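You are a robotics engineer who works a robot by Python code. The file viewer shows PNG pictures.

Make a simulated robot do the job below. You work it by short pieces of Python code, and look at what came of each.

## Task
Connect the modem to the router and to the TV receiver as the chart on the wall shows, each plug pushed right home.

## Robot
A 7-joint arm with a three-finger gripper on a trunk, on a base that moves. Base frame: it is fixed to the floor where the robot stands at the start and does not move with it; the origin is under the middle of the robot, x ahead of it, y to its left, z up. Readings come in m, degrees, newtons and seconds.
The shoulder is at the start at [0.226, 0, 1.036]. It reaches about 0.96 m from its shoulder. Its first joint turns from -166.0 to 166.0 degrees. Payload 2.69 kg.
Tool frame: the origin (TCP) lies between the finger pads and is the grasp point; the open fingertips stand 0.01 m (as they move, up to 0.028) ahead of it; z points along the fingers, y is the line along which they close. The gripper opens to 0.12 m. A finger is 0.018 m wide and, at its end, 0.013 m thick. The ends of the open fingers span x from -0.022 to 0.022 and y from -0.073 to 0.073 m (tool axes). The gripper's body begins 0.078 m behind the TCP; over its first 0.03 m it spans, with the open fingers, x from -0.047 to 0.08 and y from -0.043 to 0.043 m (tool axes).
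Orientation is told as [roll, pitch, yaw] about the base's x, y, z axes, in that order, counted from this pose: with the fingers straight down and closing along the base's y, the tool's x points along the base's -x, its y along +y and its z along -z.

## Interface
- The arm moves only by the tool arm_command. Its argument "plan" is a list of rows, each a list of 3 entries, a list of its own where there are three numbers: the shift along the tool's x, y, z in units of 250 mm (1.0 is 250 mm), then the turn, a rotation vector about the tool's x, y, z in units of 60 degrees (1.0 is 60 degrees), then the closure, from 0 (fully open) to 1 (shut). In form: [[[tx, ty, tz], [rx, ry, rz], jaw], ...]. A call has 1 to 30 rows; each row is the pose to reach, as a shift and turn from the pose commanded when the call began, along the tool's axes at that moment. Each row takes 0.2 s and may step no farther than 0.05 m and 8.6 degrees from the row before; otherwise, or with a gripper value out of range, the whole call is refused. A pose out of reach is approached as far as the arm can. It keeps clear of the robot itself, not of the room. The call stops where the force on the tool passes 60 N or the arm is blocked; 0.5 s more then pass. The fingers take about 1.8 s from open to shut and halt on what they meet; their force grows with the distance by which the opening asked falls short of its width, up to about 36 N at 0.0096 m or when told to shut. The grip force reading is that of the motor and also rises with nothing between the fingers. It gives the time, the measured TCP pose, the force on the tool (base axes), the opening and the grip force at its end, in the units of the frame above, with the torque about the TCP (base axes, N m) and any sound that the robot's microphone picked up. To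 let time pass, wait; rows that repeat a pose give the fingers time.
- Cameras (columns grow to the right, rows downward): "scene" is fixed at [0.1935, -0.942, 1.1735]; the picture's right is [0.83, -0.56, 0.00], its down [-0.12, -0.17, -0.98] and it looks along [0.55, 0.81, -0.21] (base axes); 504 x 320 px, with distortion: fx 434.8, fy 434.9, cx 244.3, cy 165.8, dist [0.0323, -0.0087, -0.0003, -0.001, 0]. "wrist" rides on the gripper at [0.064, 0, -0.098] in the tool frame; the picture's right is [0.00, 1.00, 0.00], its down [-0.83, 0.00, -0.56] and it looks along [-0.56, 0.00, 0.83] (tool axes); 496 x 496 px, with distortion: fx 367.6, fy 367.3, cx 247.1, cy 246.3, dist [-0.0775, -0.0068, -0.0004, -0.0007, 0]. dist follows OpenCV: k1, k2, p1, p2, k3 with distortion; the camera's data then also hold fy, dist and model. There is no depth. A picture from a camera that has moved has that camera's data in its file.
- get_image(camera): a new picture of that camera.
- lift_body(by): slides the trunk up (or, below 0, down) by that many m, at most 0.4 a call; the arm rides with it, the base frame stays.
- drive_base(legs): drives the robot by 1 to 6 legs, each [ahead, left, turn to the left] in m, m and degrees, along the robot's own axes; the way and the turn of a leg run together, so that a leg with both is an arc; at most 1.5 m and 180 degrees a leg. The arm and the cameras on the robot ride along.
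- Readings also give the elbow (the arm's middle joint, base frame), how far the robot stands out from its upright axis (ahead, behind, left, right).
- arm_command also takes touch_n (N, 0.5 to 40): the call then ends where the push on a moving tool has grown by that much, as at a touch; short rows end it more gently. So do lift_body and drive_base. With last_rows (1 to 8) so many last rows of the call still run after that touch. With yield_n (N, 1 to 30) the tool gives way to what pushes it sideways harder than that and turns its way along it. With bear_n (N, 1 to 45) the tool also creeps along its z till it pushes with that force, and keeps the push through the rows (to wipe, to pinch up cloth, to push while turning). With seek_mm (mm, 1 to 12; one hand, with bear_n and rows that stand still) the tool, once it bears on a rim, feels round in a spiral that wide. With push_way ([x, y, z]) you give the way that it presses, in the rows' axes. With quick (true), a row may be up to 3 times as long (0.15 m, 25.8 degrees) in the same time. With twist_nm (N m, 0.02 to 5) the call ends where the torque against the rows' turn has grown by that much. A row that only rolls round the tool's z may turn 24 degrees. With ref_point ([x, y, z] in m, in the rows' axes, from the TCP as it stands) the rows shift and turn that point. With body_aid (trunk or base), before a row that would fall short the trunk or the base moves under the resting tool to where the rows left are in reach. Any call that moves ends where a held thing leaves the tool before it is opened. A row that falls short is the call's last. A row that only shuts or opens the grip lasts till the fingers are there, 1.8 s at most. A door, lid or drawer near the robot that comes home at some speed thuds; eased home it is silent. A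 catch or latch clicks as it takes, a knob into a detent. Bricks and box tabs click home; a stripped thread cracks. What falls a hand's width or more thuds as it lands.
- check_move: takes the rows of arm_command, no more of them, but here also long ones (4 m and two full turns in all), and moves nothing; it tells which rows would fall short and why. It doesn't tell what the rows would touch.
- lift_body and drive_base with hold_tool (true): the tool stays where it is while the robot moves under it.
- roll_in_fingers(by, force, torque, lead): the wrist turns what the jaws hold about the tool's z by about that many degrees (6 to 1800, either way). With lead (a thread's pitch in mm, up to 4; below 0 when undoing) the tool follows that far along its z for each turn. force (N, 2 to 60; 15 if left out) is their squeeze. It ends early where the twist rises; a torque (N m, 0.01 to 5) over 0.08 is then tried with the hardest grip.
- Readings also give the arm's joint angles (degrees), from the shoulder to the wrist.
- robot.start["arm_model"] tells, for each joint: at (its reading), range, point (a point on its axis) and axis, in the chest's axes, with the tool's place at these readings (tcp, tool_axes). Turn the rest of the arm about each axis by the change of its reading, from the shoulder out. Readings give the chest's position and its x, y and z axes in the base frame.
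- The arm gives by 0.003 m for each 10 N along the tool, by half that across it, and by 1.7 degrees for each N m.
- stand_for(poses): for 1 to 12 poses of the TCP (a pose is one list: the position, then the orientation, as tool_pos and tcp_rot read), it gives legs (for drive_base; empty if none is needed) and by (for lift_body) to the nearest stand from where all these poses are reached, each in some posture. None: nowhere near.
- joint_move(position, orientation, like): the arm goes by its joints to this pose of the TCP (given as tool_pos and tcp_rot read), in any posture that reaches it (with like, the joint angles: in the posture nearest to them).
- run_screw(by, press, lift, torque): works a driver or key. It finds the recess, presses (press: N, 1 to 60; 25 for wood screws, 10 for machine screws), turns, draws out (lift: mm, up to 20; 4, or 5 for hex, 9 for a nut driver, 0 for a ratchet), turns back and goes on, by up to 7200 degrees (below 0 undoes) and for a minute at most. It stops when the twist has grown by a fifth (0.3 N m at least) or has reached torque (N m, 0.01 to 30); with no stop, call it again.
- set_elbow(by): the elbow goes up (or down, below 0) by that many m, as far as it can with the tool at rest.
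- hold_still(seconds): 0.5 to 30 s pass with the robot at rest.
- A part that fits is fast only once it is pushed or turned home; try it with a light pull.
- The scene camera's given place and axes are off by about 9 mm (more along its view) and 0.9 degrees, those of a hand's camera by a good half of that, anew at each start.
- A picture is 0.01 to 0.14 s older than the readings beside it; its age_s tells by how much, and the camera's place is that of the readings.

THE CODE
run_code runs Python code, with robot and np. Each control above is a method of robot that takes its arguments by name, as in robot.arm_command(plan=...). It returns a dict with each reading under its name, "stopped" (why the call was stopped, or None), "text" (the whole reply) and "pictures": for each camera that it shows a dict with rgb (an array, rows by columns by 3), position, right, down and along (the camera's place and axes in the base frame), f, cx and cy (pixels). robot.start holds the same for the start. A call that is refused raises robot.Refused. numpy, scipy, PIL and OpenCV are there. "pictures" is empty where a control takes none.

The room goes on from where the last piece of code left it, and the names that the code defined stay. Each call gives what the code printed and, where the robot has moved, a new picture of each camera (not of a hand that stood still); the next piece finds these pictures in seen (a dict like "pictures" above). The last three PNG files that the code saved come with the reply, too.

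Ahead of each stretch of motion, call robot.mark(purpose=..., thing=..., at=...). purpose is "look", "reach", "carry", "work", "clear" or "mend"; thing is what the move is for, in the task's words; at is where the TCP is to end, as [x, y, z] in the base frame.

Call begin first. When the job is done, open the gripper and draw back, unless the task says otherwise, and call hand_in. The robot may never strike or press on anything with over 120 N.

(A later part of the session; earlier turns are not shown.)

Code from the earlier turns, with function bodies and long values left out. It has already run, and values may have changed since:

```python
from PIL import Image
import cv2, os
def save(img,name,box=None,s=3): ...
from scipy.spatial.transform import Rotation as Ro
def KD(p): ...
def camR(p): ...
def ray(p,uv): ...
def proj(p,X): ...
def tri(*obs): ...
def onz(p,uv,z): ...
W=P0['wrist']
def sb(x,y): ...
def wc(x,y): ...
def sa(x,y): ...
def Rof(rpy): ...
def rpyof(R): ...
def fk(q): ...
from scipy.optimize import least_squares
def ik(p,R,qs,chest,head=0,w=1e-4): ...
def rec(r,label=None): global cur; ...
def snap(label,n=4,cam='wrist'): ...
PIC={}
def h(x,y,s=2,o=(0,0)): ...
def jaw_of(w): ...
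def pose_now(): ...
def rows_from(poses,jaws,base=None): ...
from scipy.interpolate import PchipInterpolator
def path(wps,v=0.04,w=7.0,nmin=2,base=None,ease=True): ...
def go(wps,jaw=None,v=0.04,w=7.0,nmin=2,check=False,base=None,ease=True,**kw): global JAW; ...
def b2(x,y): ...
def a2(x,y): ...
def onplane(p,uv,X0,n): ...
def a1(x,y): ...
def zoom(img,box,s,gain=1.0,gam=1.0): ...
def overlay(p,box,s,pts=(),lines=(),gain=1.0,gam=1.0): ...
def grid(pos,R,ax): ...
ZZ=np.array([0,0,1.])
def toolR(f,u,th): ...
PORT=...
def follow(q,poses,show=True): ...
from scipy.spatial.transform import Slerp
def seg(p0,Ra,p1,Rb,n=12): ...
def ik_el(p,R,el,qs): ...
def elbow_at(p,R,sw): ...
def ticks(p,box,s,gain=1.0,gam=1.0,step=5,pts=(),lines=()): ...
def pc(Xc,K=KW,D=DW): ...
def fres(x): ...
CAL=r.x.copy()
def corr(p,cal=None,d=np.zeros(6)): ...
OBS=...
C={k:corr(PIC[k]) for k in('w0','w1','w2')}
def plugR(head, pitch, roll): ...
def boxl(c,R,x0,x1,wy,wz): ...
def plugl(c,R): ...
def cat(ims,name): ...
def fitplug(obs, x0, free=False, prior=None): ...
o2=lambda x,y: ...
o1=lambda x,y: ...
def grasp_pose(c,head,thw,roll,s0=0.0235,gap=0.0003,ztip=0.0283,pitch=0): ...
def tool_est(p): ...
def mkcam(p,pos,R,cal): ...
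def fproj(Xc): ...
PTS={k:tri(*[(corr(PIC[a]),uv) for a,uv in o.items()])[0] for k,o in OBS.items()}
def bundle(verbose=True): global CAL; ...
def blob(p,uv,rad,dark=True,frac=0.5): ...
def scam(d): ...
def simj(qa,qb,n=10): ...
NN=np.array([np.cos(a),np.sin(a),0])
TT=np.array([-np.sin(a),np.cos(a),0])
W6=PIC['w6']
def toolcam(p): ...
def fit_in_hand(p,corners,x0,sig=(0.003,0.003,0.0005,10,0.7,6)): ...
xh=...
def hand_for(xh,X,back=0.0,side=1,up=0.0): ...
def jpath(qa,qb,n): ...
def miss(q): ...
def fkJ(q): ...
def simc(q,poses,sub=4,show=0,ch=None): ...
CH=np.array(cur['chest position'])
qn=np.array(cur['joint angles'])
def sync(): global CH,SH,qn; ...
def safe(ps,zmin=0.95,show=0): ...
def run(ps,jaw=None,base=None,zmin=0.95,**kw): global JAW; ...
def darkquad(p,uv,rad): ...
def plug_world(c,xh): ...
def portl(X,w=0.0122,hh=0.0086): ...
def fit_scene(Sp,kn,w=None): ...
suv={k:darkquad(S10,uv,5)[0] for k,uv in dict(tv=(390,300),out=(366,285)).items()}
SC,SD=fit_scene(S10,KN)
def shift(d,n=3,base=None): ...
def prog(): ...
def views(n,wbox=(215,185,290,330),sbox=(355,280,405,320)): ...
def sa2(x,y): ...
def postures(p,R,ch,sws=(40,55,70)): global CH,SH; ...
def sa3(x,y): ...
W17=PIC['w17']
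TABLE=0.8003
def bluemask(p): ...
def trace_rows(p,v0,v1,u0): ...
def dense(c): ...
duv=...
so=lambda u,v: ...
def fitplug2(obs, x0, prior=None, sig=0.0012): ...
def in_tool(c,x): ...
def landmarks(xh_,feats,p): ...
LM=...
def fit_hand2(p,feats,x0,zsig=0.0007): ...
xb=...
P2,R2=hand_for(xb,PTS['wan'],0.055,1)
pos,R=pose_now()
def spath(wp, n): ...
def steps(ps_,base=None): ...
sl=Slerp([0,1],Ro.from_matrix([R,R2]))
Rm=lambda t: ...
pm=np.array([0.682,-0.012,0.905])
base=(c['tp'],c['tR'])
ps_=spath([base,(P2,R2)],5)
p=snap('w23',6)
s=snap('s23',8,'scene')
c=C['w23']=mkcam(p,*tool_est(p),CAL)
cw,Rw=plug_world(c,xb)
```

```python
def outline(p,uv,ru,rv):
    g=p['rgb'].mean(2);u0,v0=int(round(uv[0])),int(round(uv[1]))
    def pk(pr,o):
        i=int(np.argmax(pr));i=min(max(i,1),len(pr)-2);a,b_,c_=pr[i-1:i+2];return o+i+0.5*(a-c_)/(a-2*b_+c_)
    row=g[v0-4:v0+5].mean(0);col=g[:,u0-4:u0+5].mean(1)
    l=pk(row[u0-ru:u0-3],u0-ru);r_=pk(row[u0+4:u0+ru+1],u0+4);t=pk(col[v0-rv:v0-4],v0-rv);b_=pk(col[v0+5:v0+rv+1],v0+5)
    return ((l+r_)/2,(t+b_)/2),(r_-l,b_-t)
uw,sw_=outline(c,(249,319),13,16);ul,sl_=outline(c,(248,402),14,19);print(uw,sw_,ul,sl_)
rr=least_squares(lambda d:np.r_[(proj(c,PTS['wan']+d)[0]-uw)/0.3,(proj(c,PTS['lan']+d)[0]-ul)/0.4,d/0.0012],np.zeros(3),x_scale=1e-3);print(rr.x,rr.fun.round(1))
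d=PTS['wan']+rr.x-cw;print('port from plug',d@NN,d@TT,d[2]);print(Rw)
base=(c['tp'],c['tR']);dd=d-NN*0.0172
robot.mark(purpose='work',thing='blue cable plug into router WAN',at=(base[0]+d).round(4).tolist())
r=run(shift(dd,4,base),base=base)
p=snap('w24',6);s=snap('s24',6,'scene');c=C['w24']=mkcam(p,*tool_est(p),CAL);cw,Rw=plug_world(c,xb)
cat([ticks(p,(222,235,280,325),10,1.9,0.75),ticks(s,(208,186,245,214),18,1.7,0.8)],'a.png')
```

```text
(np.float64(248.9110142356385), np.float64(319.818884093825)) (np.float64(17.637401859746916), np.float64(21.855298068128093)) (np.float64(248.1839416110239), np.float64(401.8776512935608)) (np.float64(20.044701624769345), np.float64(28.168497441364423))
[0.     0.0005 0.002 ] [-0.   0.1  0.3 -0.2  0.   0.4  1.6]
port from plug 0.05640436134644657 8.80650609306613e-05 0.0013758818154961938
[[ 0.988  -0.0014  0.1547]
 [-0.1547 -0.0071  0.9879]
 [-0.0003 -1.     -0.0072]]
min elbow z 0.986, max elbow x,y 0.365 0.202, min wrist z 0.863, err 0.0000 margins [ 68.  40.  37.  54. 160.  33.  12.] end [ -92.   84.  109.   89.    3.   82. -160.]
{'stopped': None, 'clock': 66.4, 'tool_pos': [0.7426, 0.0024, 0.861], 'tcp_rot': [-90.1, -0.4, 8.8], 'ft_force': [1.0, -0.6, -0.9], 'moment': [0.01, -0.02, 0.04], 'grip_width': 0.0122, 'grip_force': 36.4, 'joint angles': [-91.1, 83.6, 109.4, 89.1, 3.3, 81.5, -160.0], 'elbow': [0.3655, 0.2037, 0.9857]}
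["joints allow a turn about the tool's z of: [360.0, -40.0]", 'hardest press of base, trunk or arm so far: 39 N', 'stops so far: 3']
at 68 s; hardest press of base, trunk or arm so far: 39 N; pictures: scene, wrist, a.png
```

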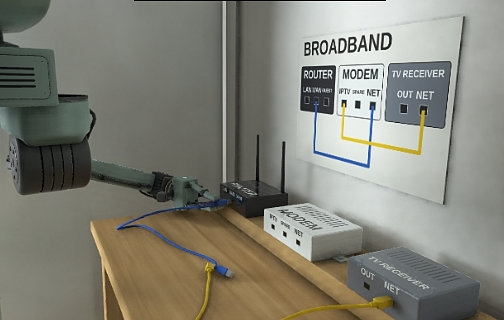

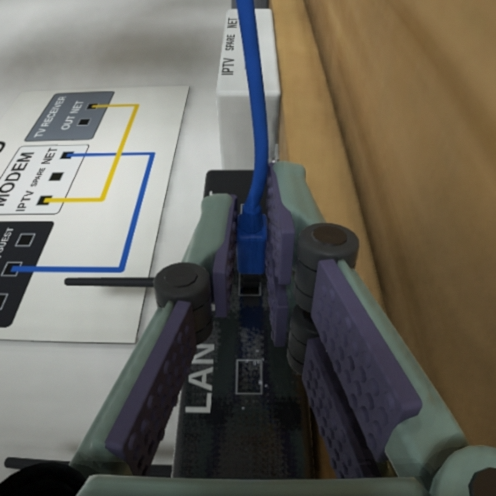

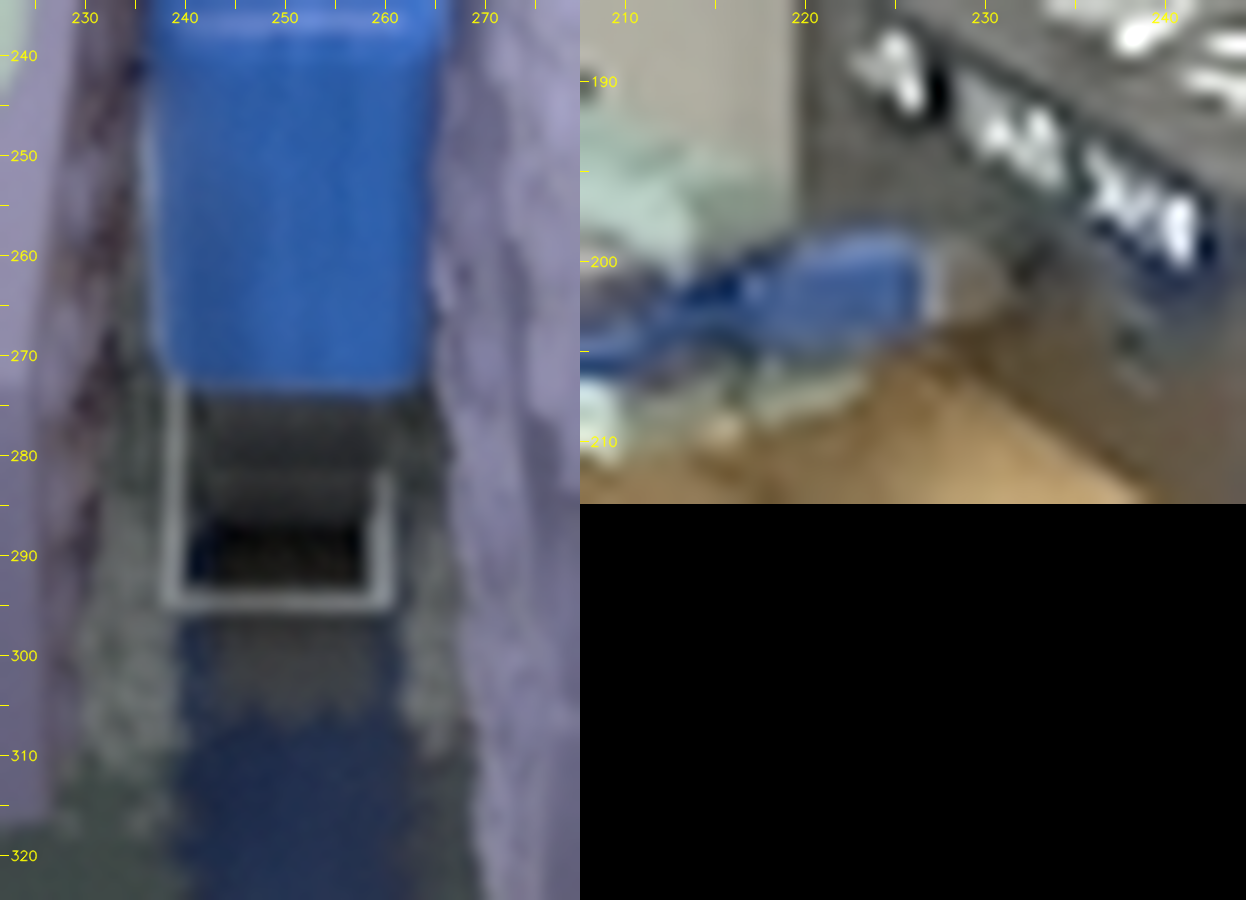

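```python
ul,sl_=outline(c,(249,377),17,21);print(ul,sl_)
hw=0.0061*(21.855/ (np.diff(proj(C['w23'],[PTS['wan']-TT*0.0061,PTS['wan']+TT*0.0061])[:,1])[0]));print(hw)
rr=least_squares(lambda d:np.r_[(proj(c,PTS['wan']+TT*hw+d)[0]-(249.2,294.5))/0.3,(proj(c,PTS['lan']+d)[0]-ul)/0.4,d/0.0015],np.zeros(3),x_scale=1e-3);print(rr.x,rr.fun.round(1))
d=PTS['wan']+rr.x-cw;print('port from plug',d@NN,d@TT,d[2])
```

```text
(np.float64(248.48175908941099), np.float64(376.56694484281815)) (np.float64(24.383483755414034), np.float64(33.23687476026316))
0.006815180521363007
[ 0.0005  0.0009 -0.0002] [-0.2 -0.   0.2 -0.1  0.3  0.6 -0.1]
port from plug 0.015350789552476509 0.0010713170873579486 0.0009099258084268591
at 68 s; hardest press of base, trunk or arm so far: 39 N; pictures: none, as the robot has not moved
```

```python
base=(c['tp'],c['tR']);p0,Rb=base
off=TT*0.0006+ZZ*0.001
ps_=[(p0+off+NN*d,Rb) for d in(0.0003,0.002,0.004,0.006,0.008,0.010,0.012,0.014)]
r=run(ps_,base=base,touch_n=8)
prog();views('25',(215,185,290,330),(200,180,250,220));
```

```text
min elbow z 0.983, max elbow x,y 0.381 0.201, min wrist z 0.862, err 0.0000 margins [ 73.  40.  38.  58. 161.  33.  12.] end [ -89.   83.  109.   87.    3.   82. -160.]
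{'stopped': "stopped in row 8: the force on the tool changed by as much as was asked; the commanded pose now lies on the row's line, as far along as the tool got", 'clock': 73.8, 'tool_pos': [0.7498, 0.0022, 0.8644], 'tcp_rot': [-89.6, 0.1, 8.9], 'ft_force': [0.5, 1.4, -3.0], 'moment': [0.1, 0.1, 0.1], 'grip_width': 0.0122, 'grip_force': 36.1, 'joint angles': [-89.8, 84.0, 109.1, 88.0, 3.0, 81.3, -160.7], 'elbow': [0.3763, 0.1997, 0.9874]}
["joints allow a turn about the tool's z of: [360.0, -40.0]", 'hardest press of base, trunk or arm so far: 39 N', 'stops so far: 3', "stopped in row 8: the force on the tool changed by as much as was asked; the commanded pose now lies on the row's line, as far along as the tool got"]
moved fwd,left,up [7.7 0.6 3. ] F [ 0.3  1.5 -3. ]
at 75 s; hardest press of base, trunk or arm so far: 39 N; pictures: scene, wrist, a.png
```

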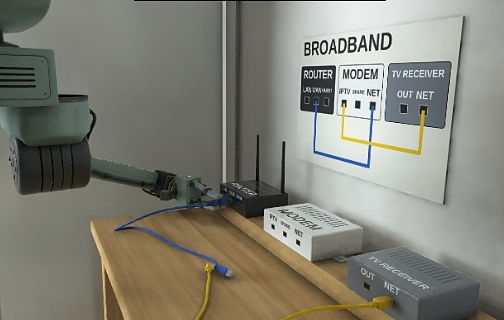

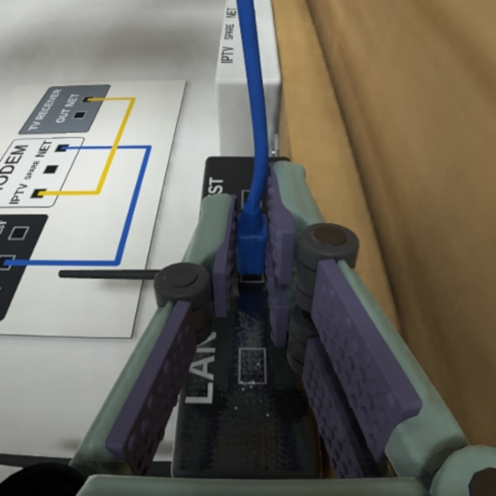

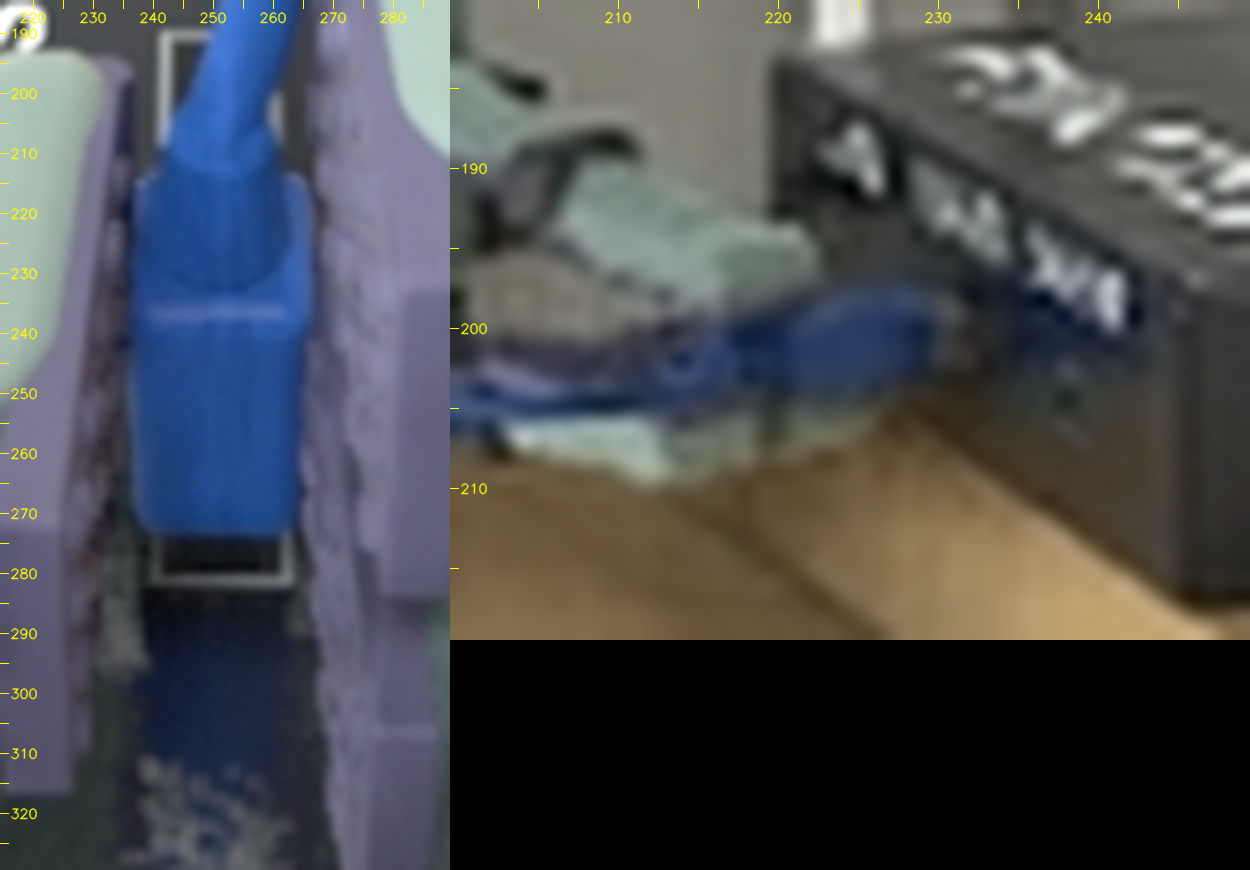

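```python
pp,Rb=pose_now();dn=(Rb.T@(-ZZ*0.0005)/0.25).tolist()
r=rec(robot.arm_command(plan=[[dn,[0,0,0],1.0]]*6,bear_n=22,push_way=(Rb.T@NN).tolist()))
prog();views('26',(215,185,290,330),(200,180,250,220));
```

```text
{'stopped': None, 'clock': 77.0, 'tool_pos': [0.7558, 0.0011, 0.8649], 'tcp_rot': [-89.7, 0.0, 8.2], 'ft_force': [-20.7, 6.6, -4.2], 'moment': [0.16, 0.18, -0.26], 'grip_width': 0.0122, 'grip_force': 35.8, 'joint angles': [-88.2, 83.7, 108.9, 86.3, 3.0, 82.3, -160.8], 'elbow': [0.3837, 0.1985, 0.9879]}
['mean force: [-13.31, 4.38, -4.45]', "joints allow a turn about the tool's z of: [360.0, -40.0]", 'heard: snap', 'hardest press of base, trunk or arm so far: 39 N', 'stops so far: 3']
moved fwd,left,up [13.8  0.5  3.5] F [-13.8   2.2  -4.4]
at 77 s; hardest press of base, trunk or arm so far: 39 N; pictures: scene, wrist, a.png
```

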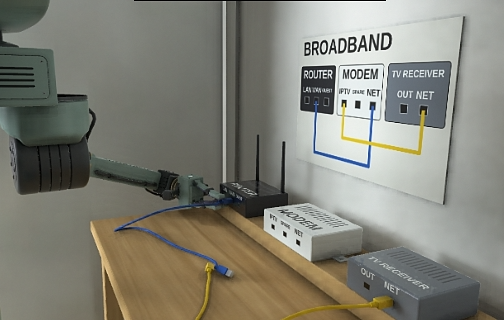

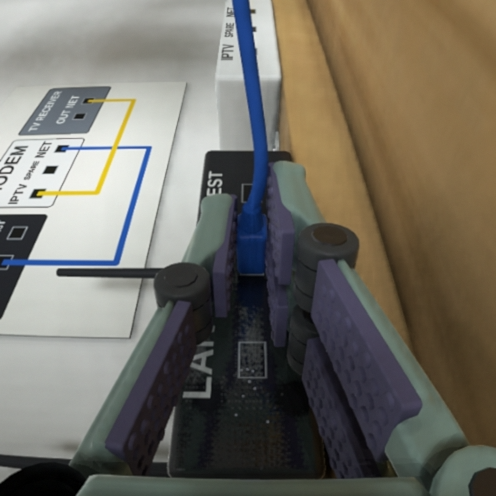

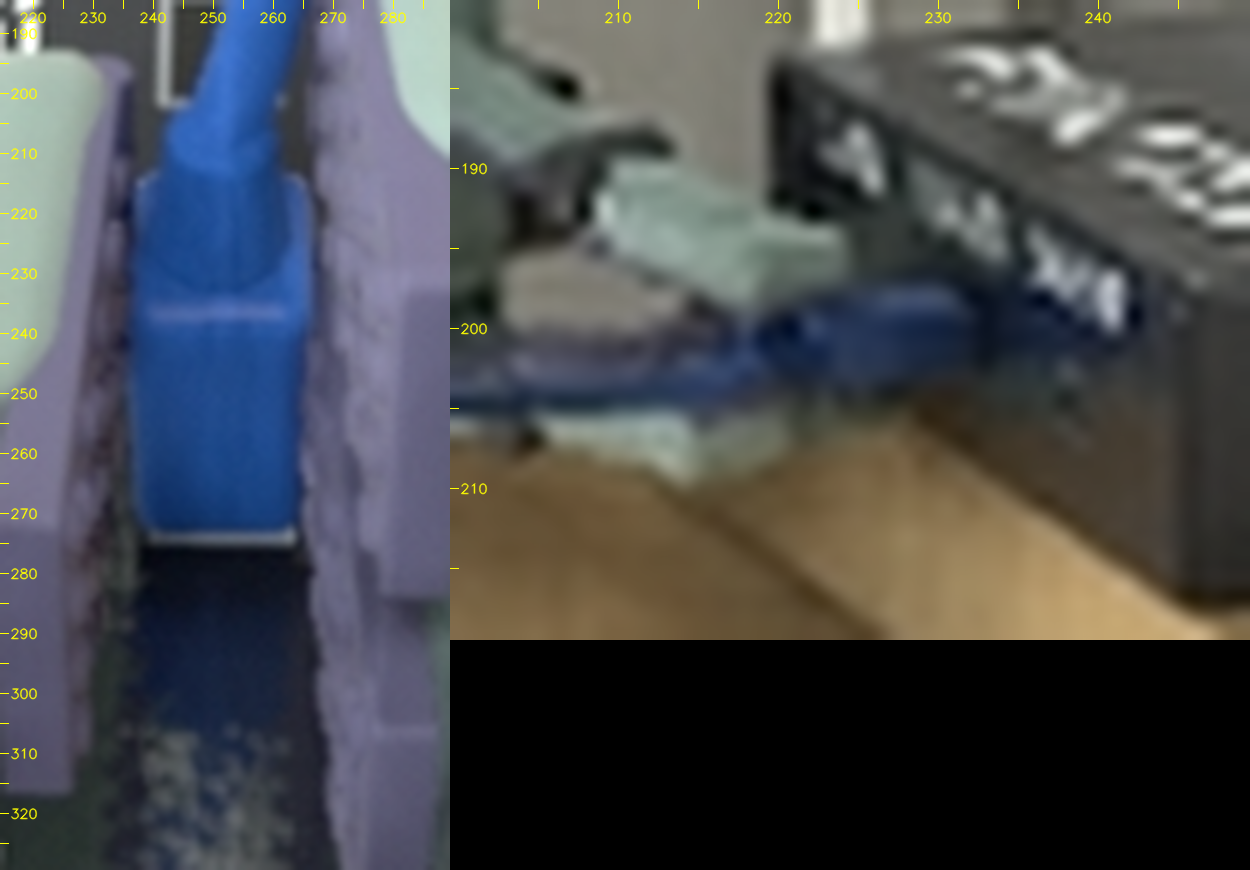

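```python
pp,Rb=pose_now()
r=rec(robot.arm_command(plan=[[[0,0,0],[0,0,0],1.0]]*6,bear_n=4,push_way=(-Rb.T@NN).tolist()))
prog();views('27',(215,185,290,330),(200,180,250,220));
s=snap('s27',12,'scene');cat([ticks(s,(100,190,260,320),4,1.3,0.9,step=10),ticks(s,(195,250,240,290),14,1.3,0.9)],'b.png')
```

```text
{'stopped': None, 'clock': 78.5, 'tool_pos': [0.7538, 0.0006, 0.8637], 'tcp_rot': [-89.7, -0.2, 9.3], 'ft_force': [6.3, 0.4, -4.1], 'moment': [0.1, 0.16, 0.2], 'grip_width': 0.0122, 'grip_force': 35.6, 'joint angles': [-89.5, 83.8, 109.0, 87.8, 2.8, 80.8, -160.5], 'elbow': [0.3765, 0.1979, 0.9842]}
['mean force: [3.14, 1.4, -3.33]', "joints allow a turn about the tool's z of: [360.0, -40.0]", 'hardest press of base, trunk or arm so far: 39 N', 'stops so far: 3']
moved fwd,left,up [11.9 -0.3  2.3] F [ 2.9  1.9 -3.3]
at 79 s; hardest press of base, trunk or arm so far: 39 N; pictures: scene, wrist, a.png, b.png
```

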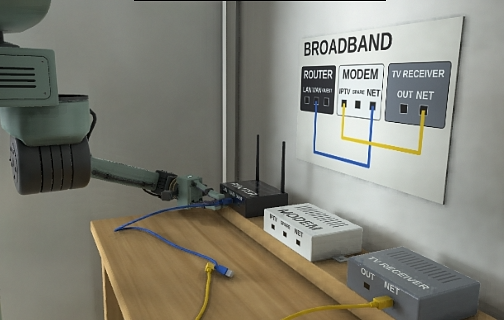

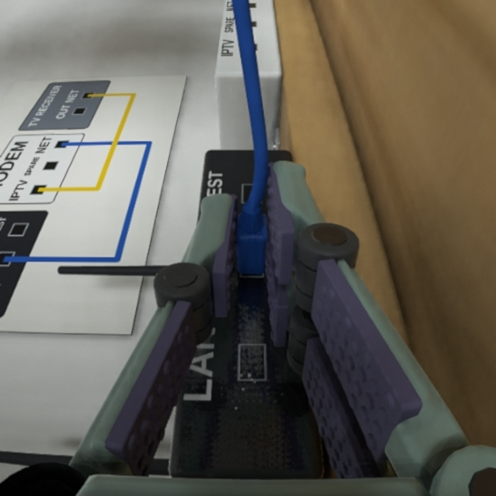

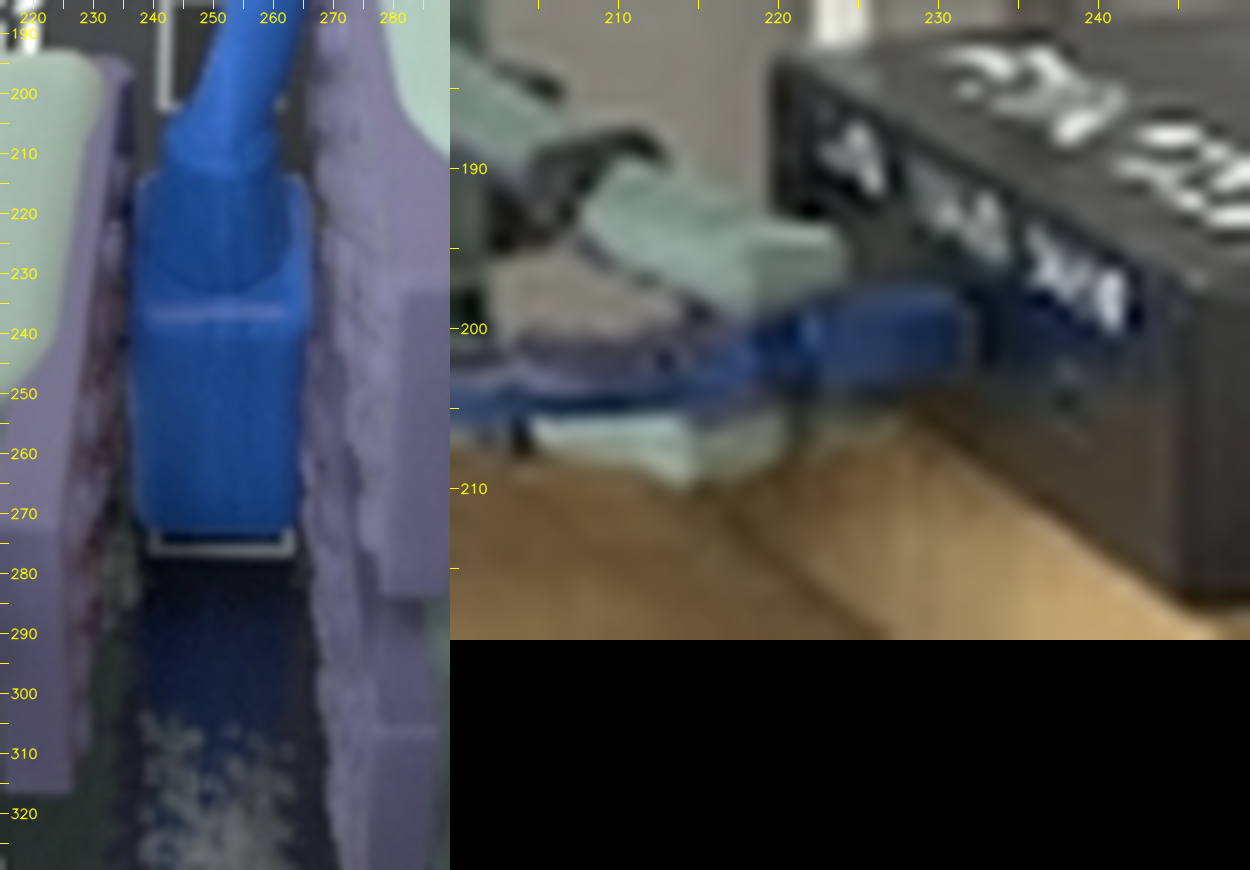

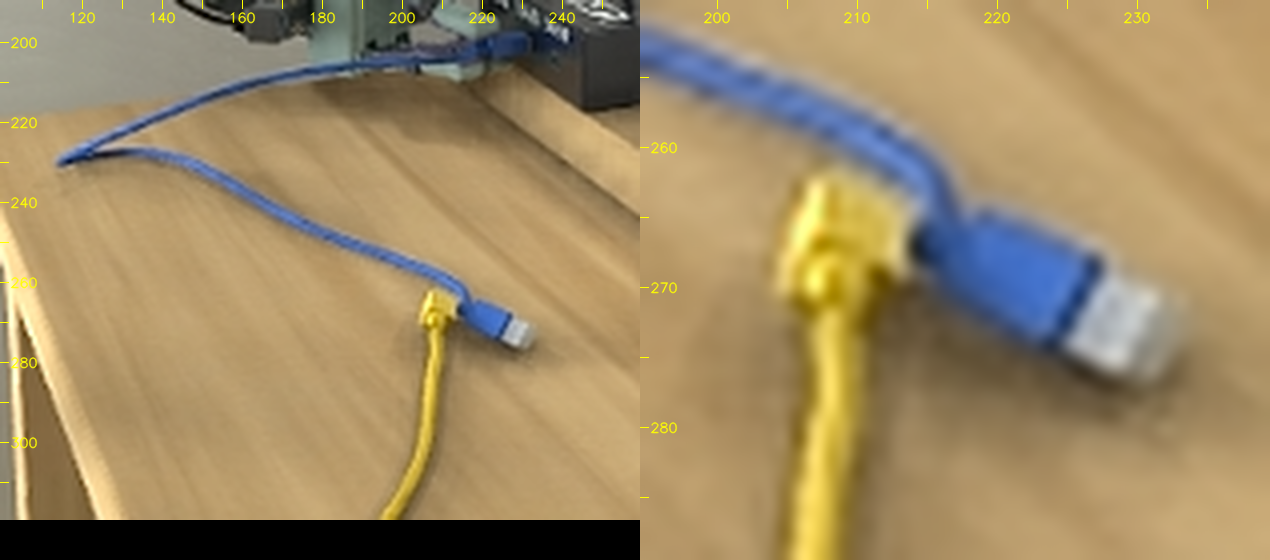

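```python
pp,Rb=pose_now()
a_=pp+NN*0.0025-ZZ*0.0005
w1_=a_-Rb[:,2]*0.028-NN*0.008
pe=np.array([0.685,0.02,0.985]);Re=Ro.from_rotvec(-NN*np.radians(-12)).as_matrix()@Rb
Re=Slerp([0,1],Ro.from_matrix([Rb,Rof([0,0,-20])]))(0.2).as_matrix()
ps_=[(a_,Rb),(a_,Rb)]+spath([(a_,Rb),(w1_,Rb),(w1_-Rb[:,2]*0.008-NN*0.015+ZZ*0.035,Rb),(pe,Re)],8)
steps(ps_)
robot.mark(purpose='clear',thing='blue cable plug in router WAN',at=pe.tolist())
r=run(ps_,jaw=[1.0]+[jaw_of(0.028)]*(len(ps_)-1),zmin=0.96)
p=snap('w28',6);s=snap('s28',12,'scene');C['w28']=mkcam(p,*tool_est(p),CAL)
cat([ticks(s,(100,170,260,320),4,1.3,0.9,step=10),ticks(s,(195,250,240,290),14,1.3,0.9)],'b.png')
```

```text
max step 0.027 4.6
min elbow z 0.986, max elbow x,y 0.379 0.205, min wrist z 0.864, err 0.0000 margins [ 63.  20.  38.  46. 159.  29.   6.] end [-101.  104.   99.  101.    5.   84. -166.]
{'stopped': None, 'clock': 81.4, 'tool_pos': [0.684, 0.0198, 0.9866], 'tcp_rot': [-72.2, -4.2, 3.9], 'ft_force': [1.2, 0.2, -0.2], 'moment': [0.0, 0.01, -0.02], 'grip_width': 0.0279, 'grip_force': 0.0, 'joint angles': [-99.3, 109.9, 104.3, 100.5, -1.0, 83.8, -159.8], 'elbow': [0.3193, 0.1834, 1.1549]}
["joints allow a turn about the tool's z of: [360.0, -10.0]", 'hardest press of base, trunk or arm so far: 39 N', 'stops so far: 3']
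at 81 s; hardest press of base, trunk or arm so far: 39 N; pictures: scene, wrist, b.png
```

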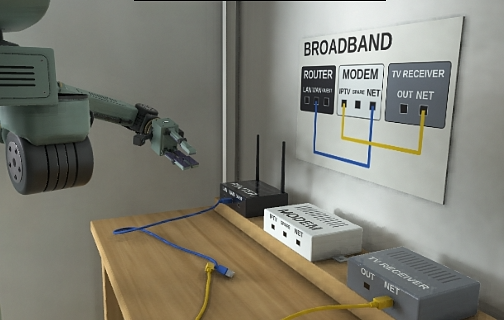

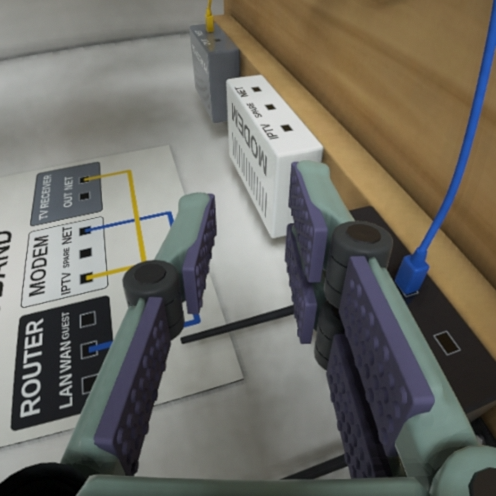

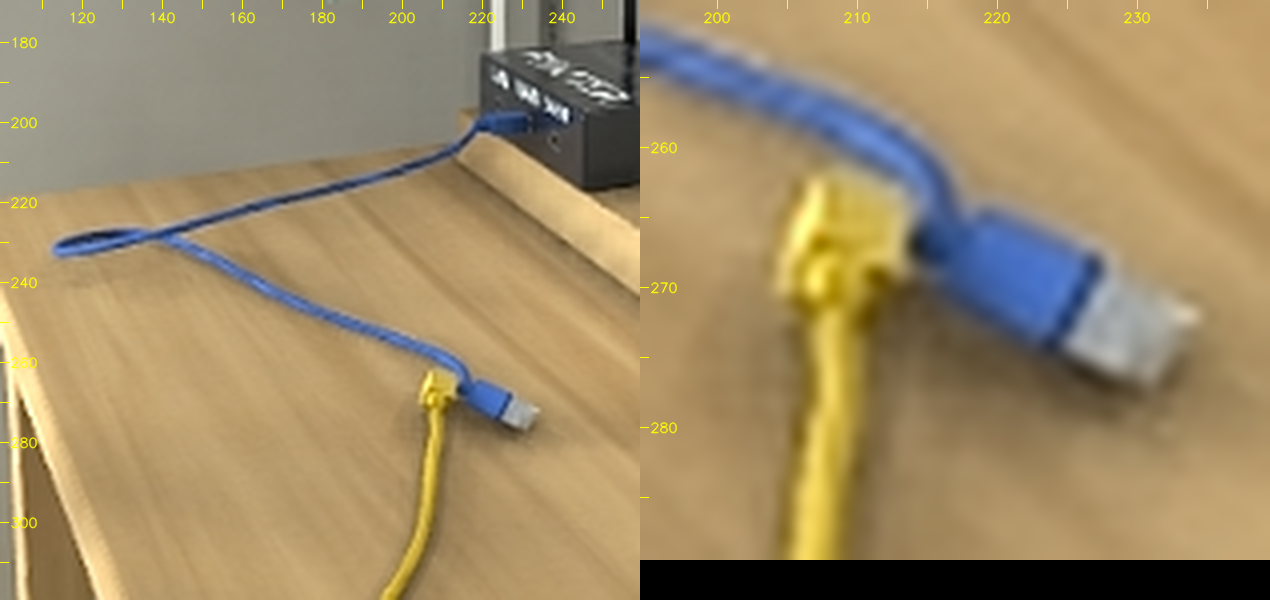

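```python
W28=PIC['w28'];W18=PIC['w18']
OBS['iptv']={'w28':darkquad(W28,(286,127),8)[0]};OBS['spare']={'w28':darkquad(W28,(270,106),8)[0],'w17':blob(W17,(430,234),18),'w18':blob(W18,(435,231),18)};OBS['net']={'w28':darkquad(W28,(256,89),7)[0],'w6':darkquad(W6,(153,252),17)[0]}
print(OBS['iptv'],OBS['spare'],OBS['net'])
for k in('iptv','spare','net'):
    o=[(C[a],uv) for a,uv in OBS[k].items()]+[(SC,suv[k])]
    X,e=tri(*o);PORT[k]=X;print(k,X,e,(X-PTS['wan'])@NN,(X-PTS['wan'])@TT)
S28=dict(SC,rgb=PIC['s28']['rgb'])
ob=[(S28,(0,-1,1),so(227.3,268)),(S28,(0,-1,-1),so(224,274.7)),(S28,(1,-1,1),so(219.5,264.2)),(S28,(1,-1,-1),so(216,270.5))]
x2,f=fitplug(ob,np.r_[0.625,-0.28,0.81,-72,0,55],prior=lambda x:[(x[2]-0.8095)/0.0005,(x[4]+4)/3]);print(x2,f.round(1))
xA=np.r_[onz(SC,so(209.7,265.7),0.809),60,0,62]
overlay(S28,(195,250,240,290),20,(),[np.array(l)+[duv[0]*0.0019*0.83,-duv[0]*0.0019*0.56,0] for l in plugl(x2[:3],plugR(*x2[3:]))+plugl(xA[:3],plugR(*xA[3:]))],1.3,0.9).save('a.png');print(xA)
```

```text
{'w28': (np.float64(286.1637643129771), np.float64(127.59609573791349))} {'w28': (np.float64(269.8756313131313), np.float64(106.6334595959596)), 'w17': (429.545039706353, 234.34848325732116), 'w18': (434.88830163323405, 232.4970910359424)} {'w28': (np.float64(255.94273879142298), np.float64(88.89016812865498)), 'w6': (np.float64(153.38860765519868), np.float64(252.46120033007492))}
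iptv [ 0.7523 -0.2435  0.8645] [0.0014, 0.0014] -0.00030326889973667344 -0.2193366050028013
spare [ 0.7448 -0.2916  0.8646] [0.0016, 0.0008, 0.0011, 0.0014] -0.00015664629801253542 -0.2679697767130485
net [ 0.7366 -0.3412  0.8647] [0.0017, 0.0004, 0.0014] -0.00048457851107493974 -0.3182579980146572
[  0.6146  -0.2842   0.8095 -82.456   -2.5781  36.3598] [ 0.   0.8  0.3 -0.1 -0.4 -0.   0.1 -0.7 -0.   0.5]
[ 0.6025 -0.2372  0.809  60.      0.     62.    ]
at 81 s; hardest press of base, trunk or arm so far: 39 N; pictures: a.png
```

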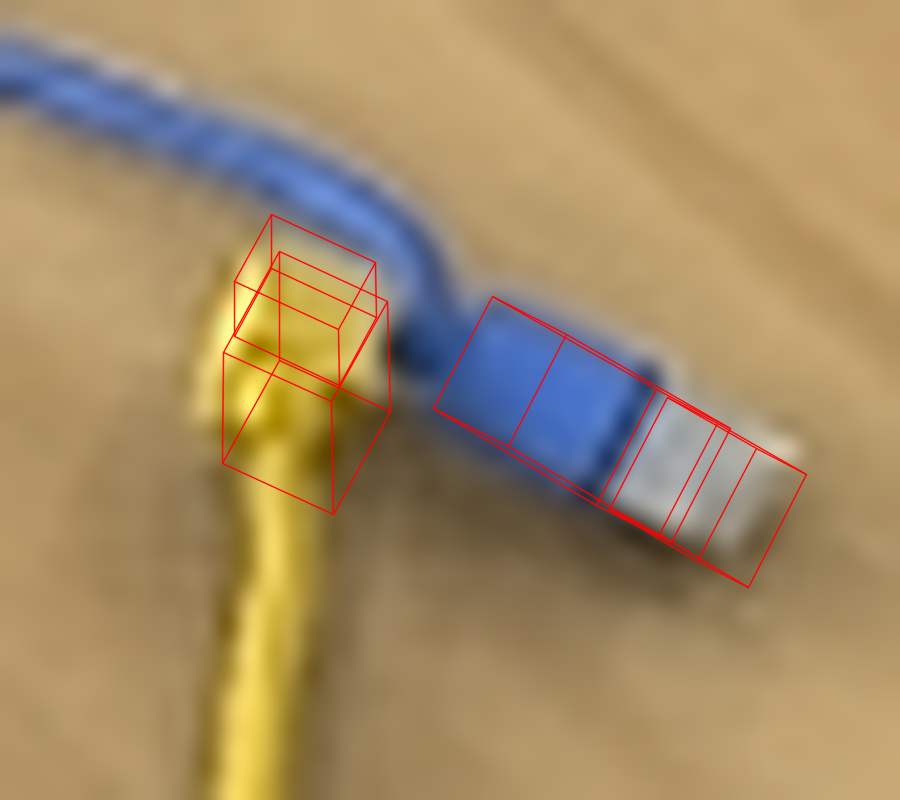

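```python
sync()
for k in('iptv','spare','net'): PORT[k][2]=0.8642
def gpose(c_,head,thw,rho,s0=0.0235,gap=0.0,ztip=0.0275,pitch=0,half=0.018):
    Rp=plugR(head,0,rho);R=toolR(Rp[:,0],Rp[:,2],thw);tip=c_-plugR(head,pitch,0)[:,0]*s0
    low=min((R@np.array([a,b_,0]))[2] for a,b_ in[(0.022,half),(0.022,half-0.007),(0.009,-half),(0.009,-half+0.007)])
    tip=tip+Rp[:,2]*((TABLE+gap-low-tip[2])/Rp[2,2]);return tip-R[:,2]*ztip,R
Pg,Rg=gpose(x2[:3],-82,4,-7);Ph=Pg-Rg[:,2]*0.11
xhd=np.array([0.025,0,-0.023,0,-7,47])
P2,R2=hand_for(xhd,PORT['net'],0.05,1);P3,_=hand_for(xhd,PORT['net'],0.0,1);print(Pg,Ph,P2,rpyof(R2))
for db in([0,0,0],[-0.04,0.08,0]):
  ch=CH+db;print(db)
  for sw,q in postures(Ph,Rg,ch,(65,75,85)):
    if q[5]<0: continue
    up=Pg+[0,0,0.07]
    o=simc(q,seg(Ph,Rg,Pg,Rg,2)+[(up,Rg)]+seg(up,Rg,P2+[0,0,0.02],R2,8)+[(P2,R2),(P3,R2)],ch=ch,sub=2)
    print(' ',sw,q.round(0),o[1][0].round(0),o[-1][0].round(0),o[-1][1].round(2),'elz',round(min(a[1][2] for a in o),2),'err',round(max(a[3] for a in o),4))
```

```text
[ 0.6085 -0.2594  0.8303] [ 0.5942 -0.2537  0.9393] [ 0.6621 -0.3157  0.8787] [-43.2139  -5.1135  -4.2133]
[0, 0, 0]
[-0.04, 0.08, 0]
  65 [-45. 121.  75. 135.  66.  75. 169.] [-37. 116.  96. 137.  84.  65. 162.] [-48. 102.  95. 121.  63.  39. 125.] [0.56 0.16 1.11] elz 1.11 err 0.0
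  75 [-42. 112.  73. 135.  71.  84. 166.] [-37. 106.  92. 137.  88.  75. 161.] [-49.  91.  89. 121.  74.  49. 119.] [0.57 0.17 1.04] elz 1.04 err 0.0
  85 [-39. 103.  70. 135.  75.  93. 163.] [-37.  96.  88. 137.  92.  85. 162.] [-48.  79.  82. 121.  82.  61. 116.] [0.57 0.16 0.97] elz 0.97 err 0.0
at 81 s; hardest press of base, trunk or arm so far: 39 N; pictures: none, as the robot has not moved
```

```python
db=np.array([0.0,0.115,0]);ch=CH+db
Ph=Pg-Rg[:,2]*0.105+np.array([0,0.012,0])
for sw,q in postures(Ph,Rg,ch,(62,68,75)):
    if q[5]<0: continue
    up=Pg+[0,0,0.07]
    o=simc(q,seg(Ph,Rg,Pg,Rg,2)+[(up,Rg)]+seg(up,Rg,P2+[0,0,0.02],R2,8)+[(P2,R2),(P3,R2)],ch=ch,sub=2)
    print(' ',sw,q.round(0),o[1][0].round(0),o[-1][0].round(0),o[-1][1].round(2),'elz',round(min(a[1][2] for a in o),2),'err',round(max(a[3] for a in o),4))
    if sw==75: qh=q
simj(qn,qh)
```

```text
68 [-38. 118.  73. 139.  68.  78. 159.] [-29. 114.  94. 139.  86.  69. 152.] [-45.  99.  93. 127.  76.  39. 110.] [0.62 0.19 1.1 ] elz 1.1 err 0.0
  75 [-36. 111.  72. 139.  71.  85. 156.] [-29. 107.  91. 139.  88.  76. 151.] [-45.  90.  88. 127.  82.  48. 107.] [0.62 0.19 1.04] elz 1.04 err 0.0
[0.684 0.022 0.987] z [ 0.09 -0.95 -0.31] -x [1.   0.07 0.07] wr [0.66 0.24 1.06] el [0.32 0.19 1.15]
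[ 0.683 -0.037  0.976] z [-0.11 -0.9  -0.41] -x [ 0.75 -0.35  0.56] wr [0.71 0.18 1.07] el [0.36 0.19 1.16]
[ 0.676 -0.087  0.965] z [-0.28 -0.81 -0.52] -x [ 0.14 -0.57  0.81] wr [0.74 0.1  1.09] el [0.4  0.18 1.16]
[ 0.665 -0.13   0.954] z [-0.4  -0.68 -0.62] -x [-0.53 -0.38  0.76] wr [0.76 0.03 1.1 ] el [0.43 0.17 1.16]
[ 0.654 -0.167  0.944] z [-0.46 -0.52 -0.72] -x [-0.88  0.14  0.46] wr [ 0.76 -0.05  1.11] el [0.47 0.16 1.16]
[ 0.643 -0.199  0.935] z [-0.47 -0.36 -0.81] -x [-0.69  0.72  0.08] wr [ 0.75 -0.12  1.13] el [0.5  0.14 1.17]
[ 0.634 -0.229  0.929] z [-0.41 -0.21 -0.89] -x [-0.07  0.98 -0.2 ] wr [ 0.73 -0.18  1.14] el [0.53 0.12 1.17]
[ 0.626 -0.258  0.925] z [-0.31 -0.1  -0.94] -x [ 0.63  0.73 -0.28] wr [ 0.7  -0.24  1.15] el [0.56 0.1  1.17]
[ 0.618 -0.289  0.924] z [-0.18 -0.03 -0.98] -x [ 0.98  0.07 -0.18] wr [ 0.66 -0.28  1.16] el [0.59 0.07 1.17]
[ 0.608 -0.322  0.927] z [-0.02 -0.01 -1.  ] -x [ 0.78 -0.63 -0.01] wr [ 0.61 -0.32  1.16] el [0.61 0.04 1.18]
[ 0.595 -0.357  0.934] z [ 0.13 -0.05 -0.99] -x [ 0.13 -0.99  0.07] wr [ 0.56 -0.34  1.17] el [0.63 0.01 1.18]
at 81 s; hardest press of base, trunk or arm so far: 39 N; pictures: none, as the robot has not moved
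```

```python
robot.mark(purpose='reach',thing='blue cable plug',at=Pg.round(4).tolist())
r=rec(robot.joint_move(position=(Ph-db).tolist(),orientation=rpyof(Rg).tolist(),like=qh.tolist()))
p=snap('w29',4);C['w29']=mkcam(p,*tool_est(p),CAL)
r=rec(robot.drive_base(legs=[[0,0.115,0]]));print(r['robot x, y, heading'])
p=snap('w30',6);C['w30']=mkcam(p,*tool_est(p),CAL);s=snap('s30',12,'scene')
ticks(p,(150,40,330,240),5,1.2,0.9).save('a.png')
```

```text
{'stopped': None, 'clock': 88.1, 'tool_pos': [0.5953, -0.357, 0.9366], 'tcp_rot': [7.0, -4.1, -82.5], 'ft_force': [0.0, 0.2, 0.3], 'moment': [0.02, 0.01, 0.0], 'grip_width': 0.0279, 'grip_force': 0.1, 'joint angles': [-35.5, 110.2, 70.8, 138.4, 70.4, 86.0, 156.1], 'elbow': [0.631, 0.0129, 1.167]}
['hardest press of base, trunk or arm so far: 39 N', 'stops so far: 3']
{'stopped': None, 'clock': 89.5, 'tool_pos': [0.5946, -0.2422, 0.9346], 'tcp_rot': [6.8, -4.1, -82.4], 'ft_force': [0.1, 0.5, 0.2], 'moment': [-0.02, 0.0, -0.02], 'grip_width': 0.0279, 'grip_force': 0.1, 'joint angles': [-35.6, 110.1, 70.7, 138.5, 70.5, 86.0, 156.1], 'elbow': [0.6315, 0.1254, 1.17]}
['hardest press of base, trunk or arm so far: 39 N', 'stops so far: 3']
[0.1139, -0.043, -0.1]
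at 89 s; hardest press of base, trunk or arm so far: 39 N; pictures: scene, wrist, a.png
```

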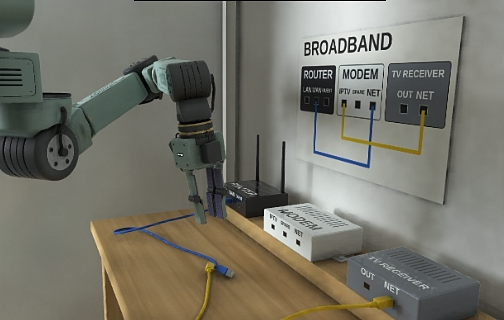

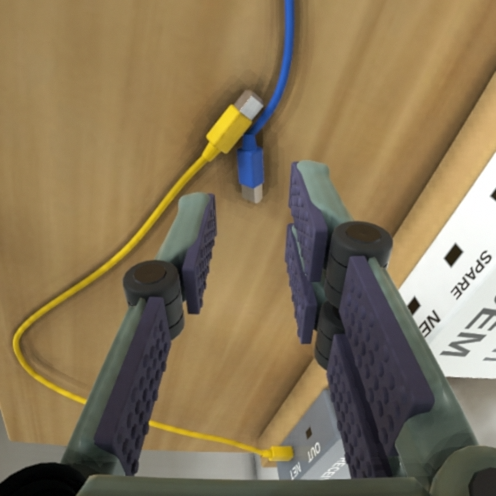

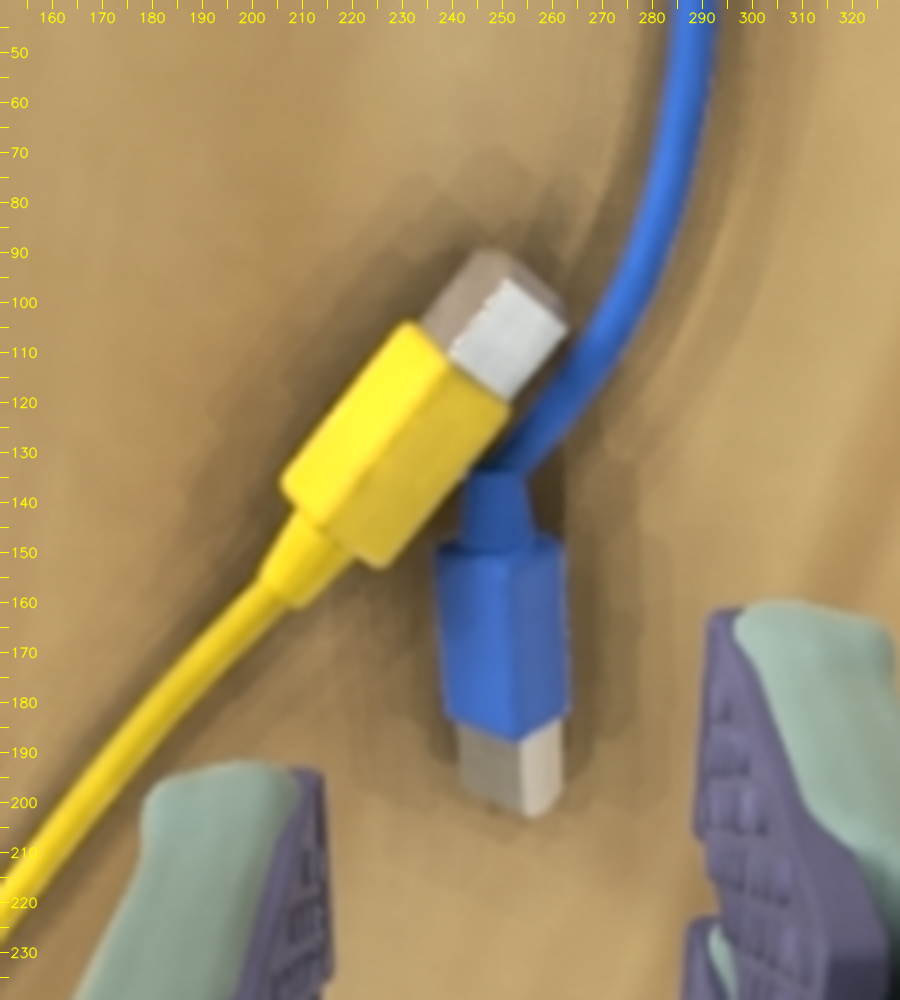

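```python
W30=PIC['w30']
cat([ticks(W30,(228,125,272,208),11,1.3,0.85),ticks(W30,(195,82,270,165),11,1.1,0.9)],'a.png')
```

```text
at 89 s; hardest press of base, trunk or arm so far: 39 N; pictures: a.png
```

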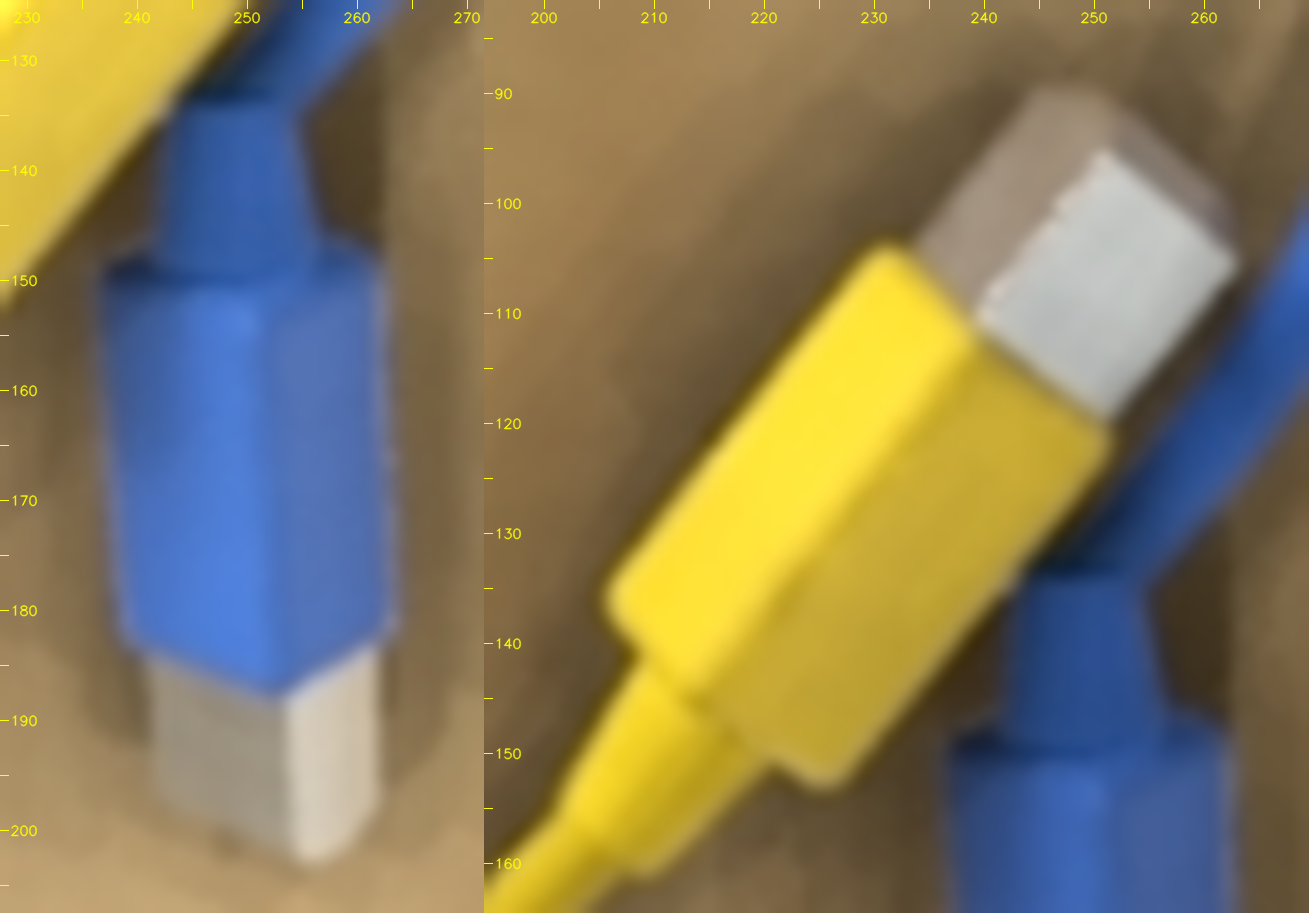

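```python
c=C['w30'];S30=dict(SC,rgb=PIC['s30']['rgb'])
DD=dict(L=0.0256,w=0.0112,h=0.0134,nl=0.0115)
def E(a,b_,d): return (-DD['L']*a,b_*DD['w']/2,d*DD['h']/2,0)
def N_(b_,d): return (DD['nl'],b_*0.0039,d*0.00585,0)
obB=[(c,E(0,-1,1),(252.7,188.3)),(c,E(1,-1,1),(251.3,152)),(c,E(0,-1,-1),(238.2,183)),(c,E(1,-1,-1),(236.5,148)),(c,E(0,1,1),(263.5,182)),(c,E(1,1,1),(262.2,147.3)),(c,N_(-1,1),(254.3,203)),(c,N_(-1,-1),(241.5,197.5)),(c,N_(1,1),(262,198))]
obS=[(S30,E(0,-1,1),so(227.3,268)),(S30,E(0,-1,-1),so(224,274.7)),(S30,E(1,-1,1),so(219.5,264.2)),(S30,E(1,-1,-1),so(216,270.5))]
x2=fitplug2(obB+obS,x2,prior=lambda x:[(x[2]-0.8092)/0.0007])
obA=[(c,E(0,-1,1),(239.3,111.5)),(c,E(1,-1,1),(213.5,145)),(c,E(0,1,1),(231,103.3)),(c,E(1,1,1),(205,136.3)),(c,E(0,-1,-1),(252,121)),(c,E(1,-1,-1),(225.7,153.8)),(c,N_(-1,1),(250.7,95)),(c,N_(-1,-1),(263.3,105.5)),(c,N_(1,1),(245,89.3))]
xA=fitplug2(obA,xA,prior=lambda x:[(x[2]-0.8092)/0.0007,x[4]/4])
def planview(c,x,name,rects=(),z=0.809,S_=8,sr=(-25,85),lr=(-55,45)):
    Rp=plugR(x[3],0,0);ss=np.arange(sr[1],sr[0],-1/S_);ll=np.arange(lr[0],lr[1],1/S_)
    Ls,Ss=np.meshgrid(ll,ss);X=np.r_[x[:2],z]+(-Ss[...,None]*Rp[:,0]+Ls[...,None]*Rp[:,1])/1000
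    Xc=(X.reshape(-1,3)-c['position'])@camR(c);uv=fproj(Xc).reshape(*Ls.shape,2).astype(np.float32)
    a=np.clip(cv2.remap(c['rgb'].astype(np.float32),uv[...,0],uv[...,1],cv2.INTER_CUBIC)*1.15,0,255).astype(np.uint8)
    P=lambda s,l:(int((l-lr[0])*S_),int((sr[1]-s)*S_))
    for s in range(-20,90,10): cv2.putText(a,str(s),(2,P(s,0)[1]+4),0,0.45,(255,255,255),1,cv2.LINE_AA);cv2.line(a,(28,P(s,0)[1]),(40,P(s,0)[1]),(255,255,255),1)
    for l in range(-50,50,10): cv2.putText(a,str(l),(P(0,l)[0]-8,14),0,0.45,(255,255,255),1,cv2.LINE_AA);cv2.line(a,(P(0,l)[0],18),(P(0,l)[0],30),(255,255,255),1)
    for s0,s1,l0,l1,col in rects: cv2.rectangle(a,P(s0,l0),P(s1,l1),col,1)
    Image.fromarray(a).save(name)
def frect(s0,lc,w,col): return [(s0-9,s0+9,lc-w/2-13,lc-w/2,col),(s0-22,s0-4,lc+w/2,lc+w/2+13,col),(s0+4,s0+22,lc+w/2,lc+w/2+13,col)]
planview(c,x2,'a.png',frect(23.5,2.5,27,(255,0,0))+frect(8,2.5,27,(0,255,0)))
```

```text
[  0.615   -0.2804   0.8084 -79.3213   0.7737  41.9891   0.0014  -0.0009
  -0.0001] [ 0.4  1.3  0.1  0.6 -0.3  0.4 -1.6 -1.1  0.7  1.1  1.5 -1.3 -0.  -0.4
  0.1 -0.1 -0.5  0.2  0.6  0.2  0.5 -0.4 -1.4  0.1 -1.1 -0.1  1.1 -0.7
 -0.1 -1.1]
[ 0.6027 -0.2338  0.8081 57.1927 -4.4009 64.6173] [-0.4  0.6 -2.7  1.8 -0.8 -1.5 -0.9 -0.5  1.8  1.6  1.5  0.9  1.3  0.
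  0.1 -1.4  0.3 -1.  -1.5 -1.1]
at 89 s; hardest press of base, trunk or arm so far: 39 N; pictures: a.png
```

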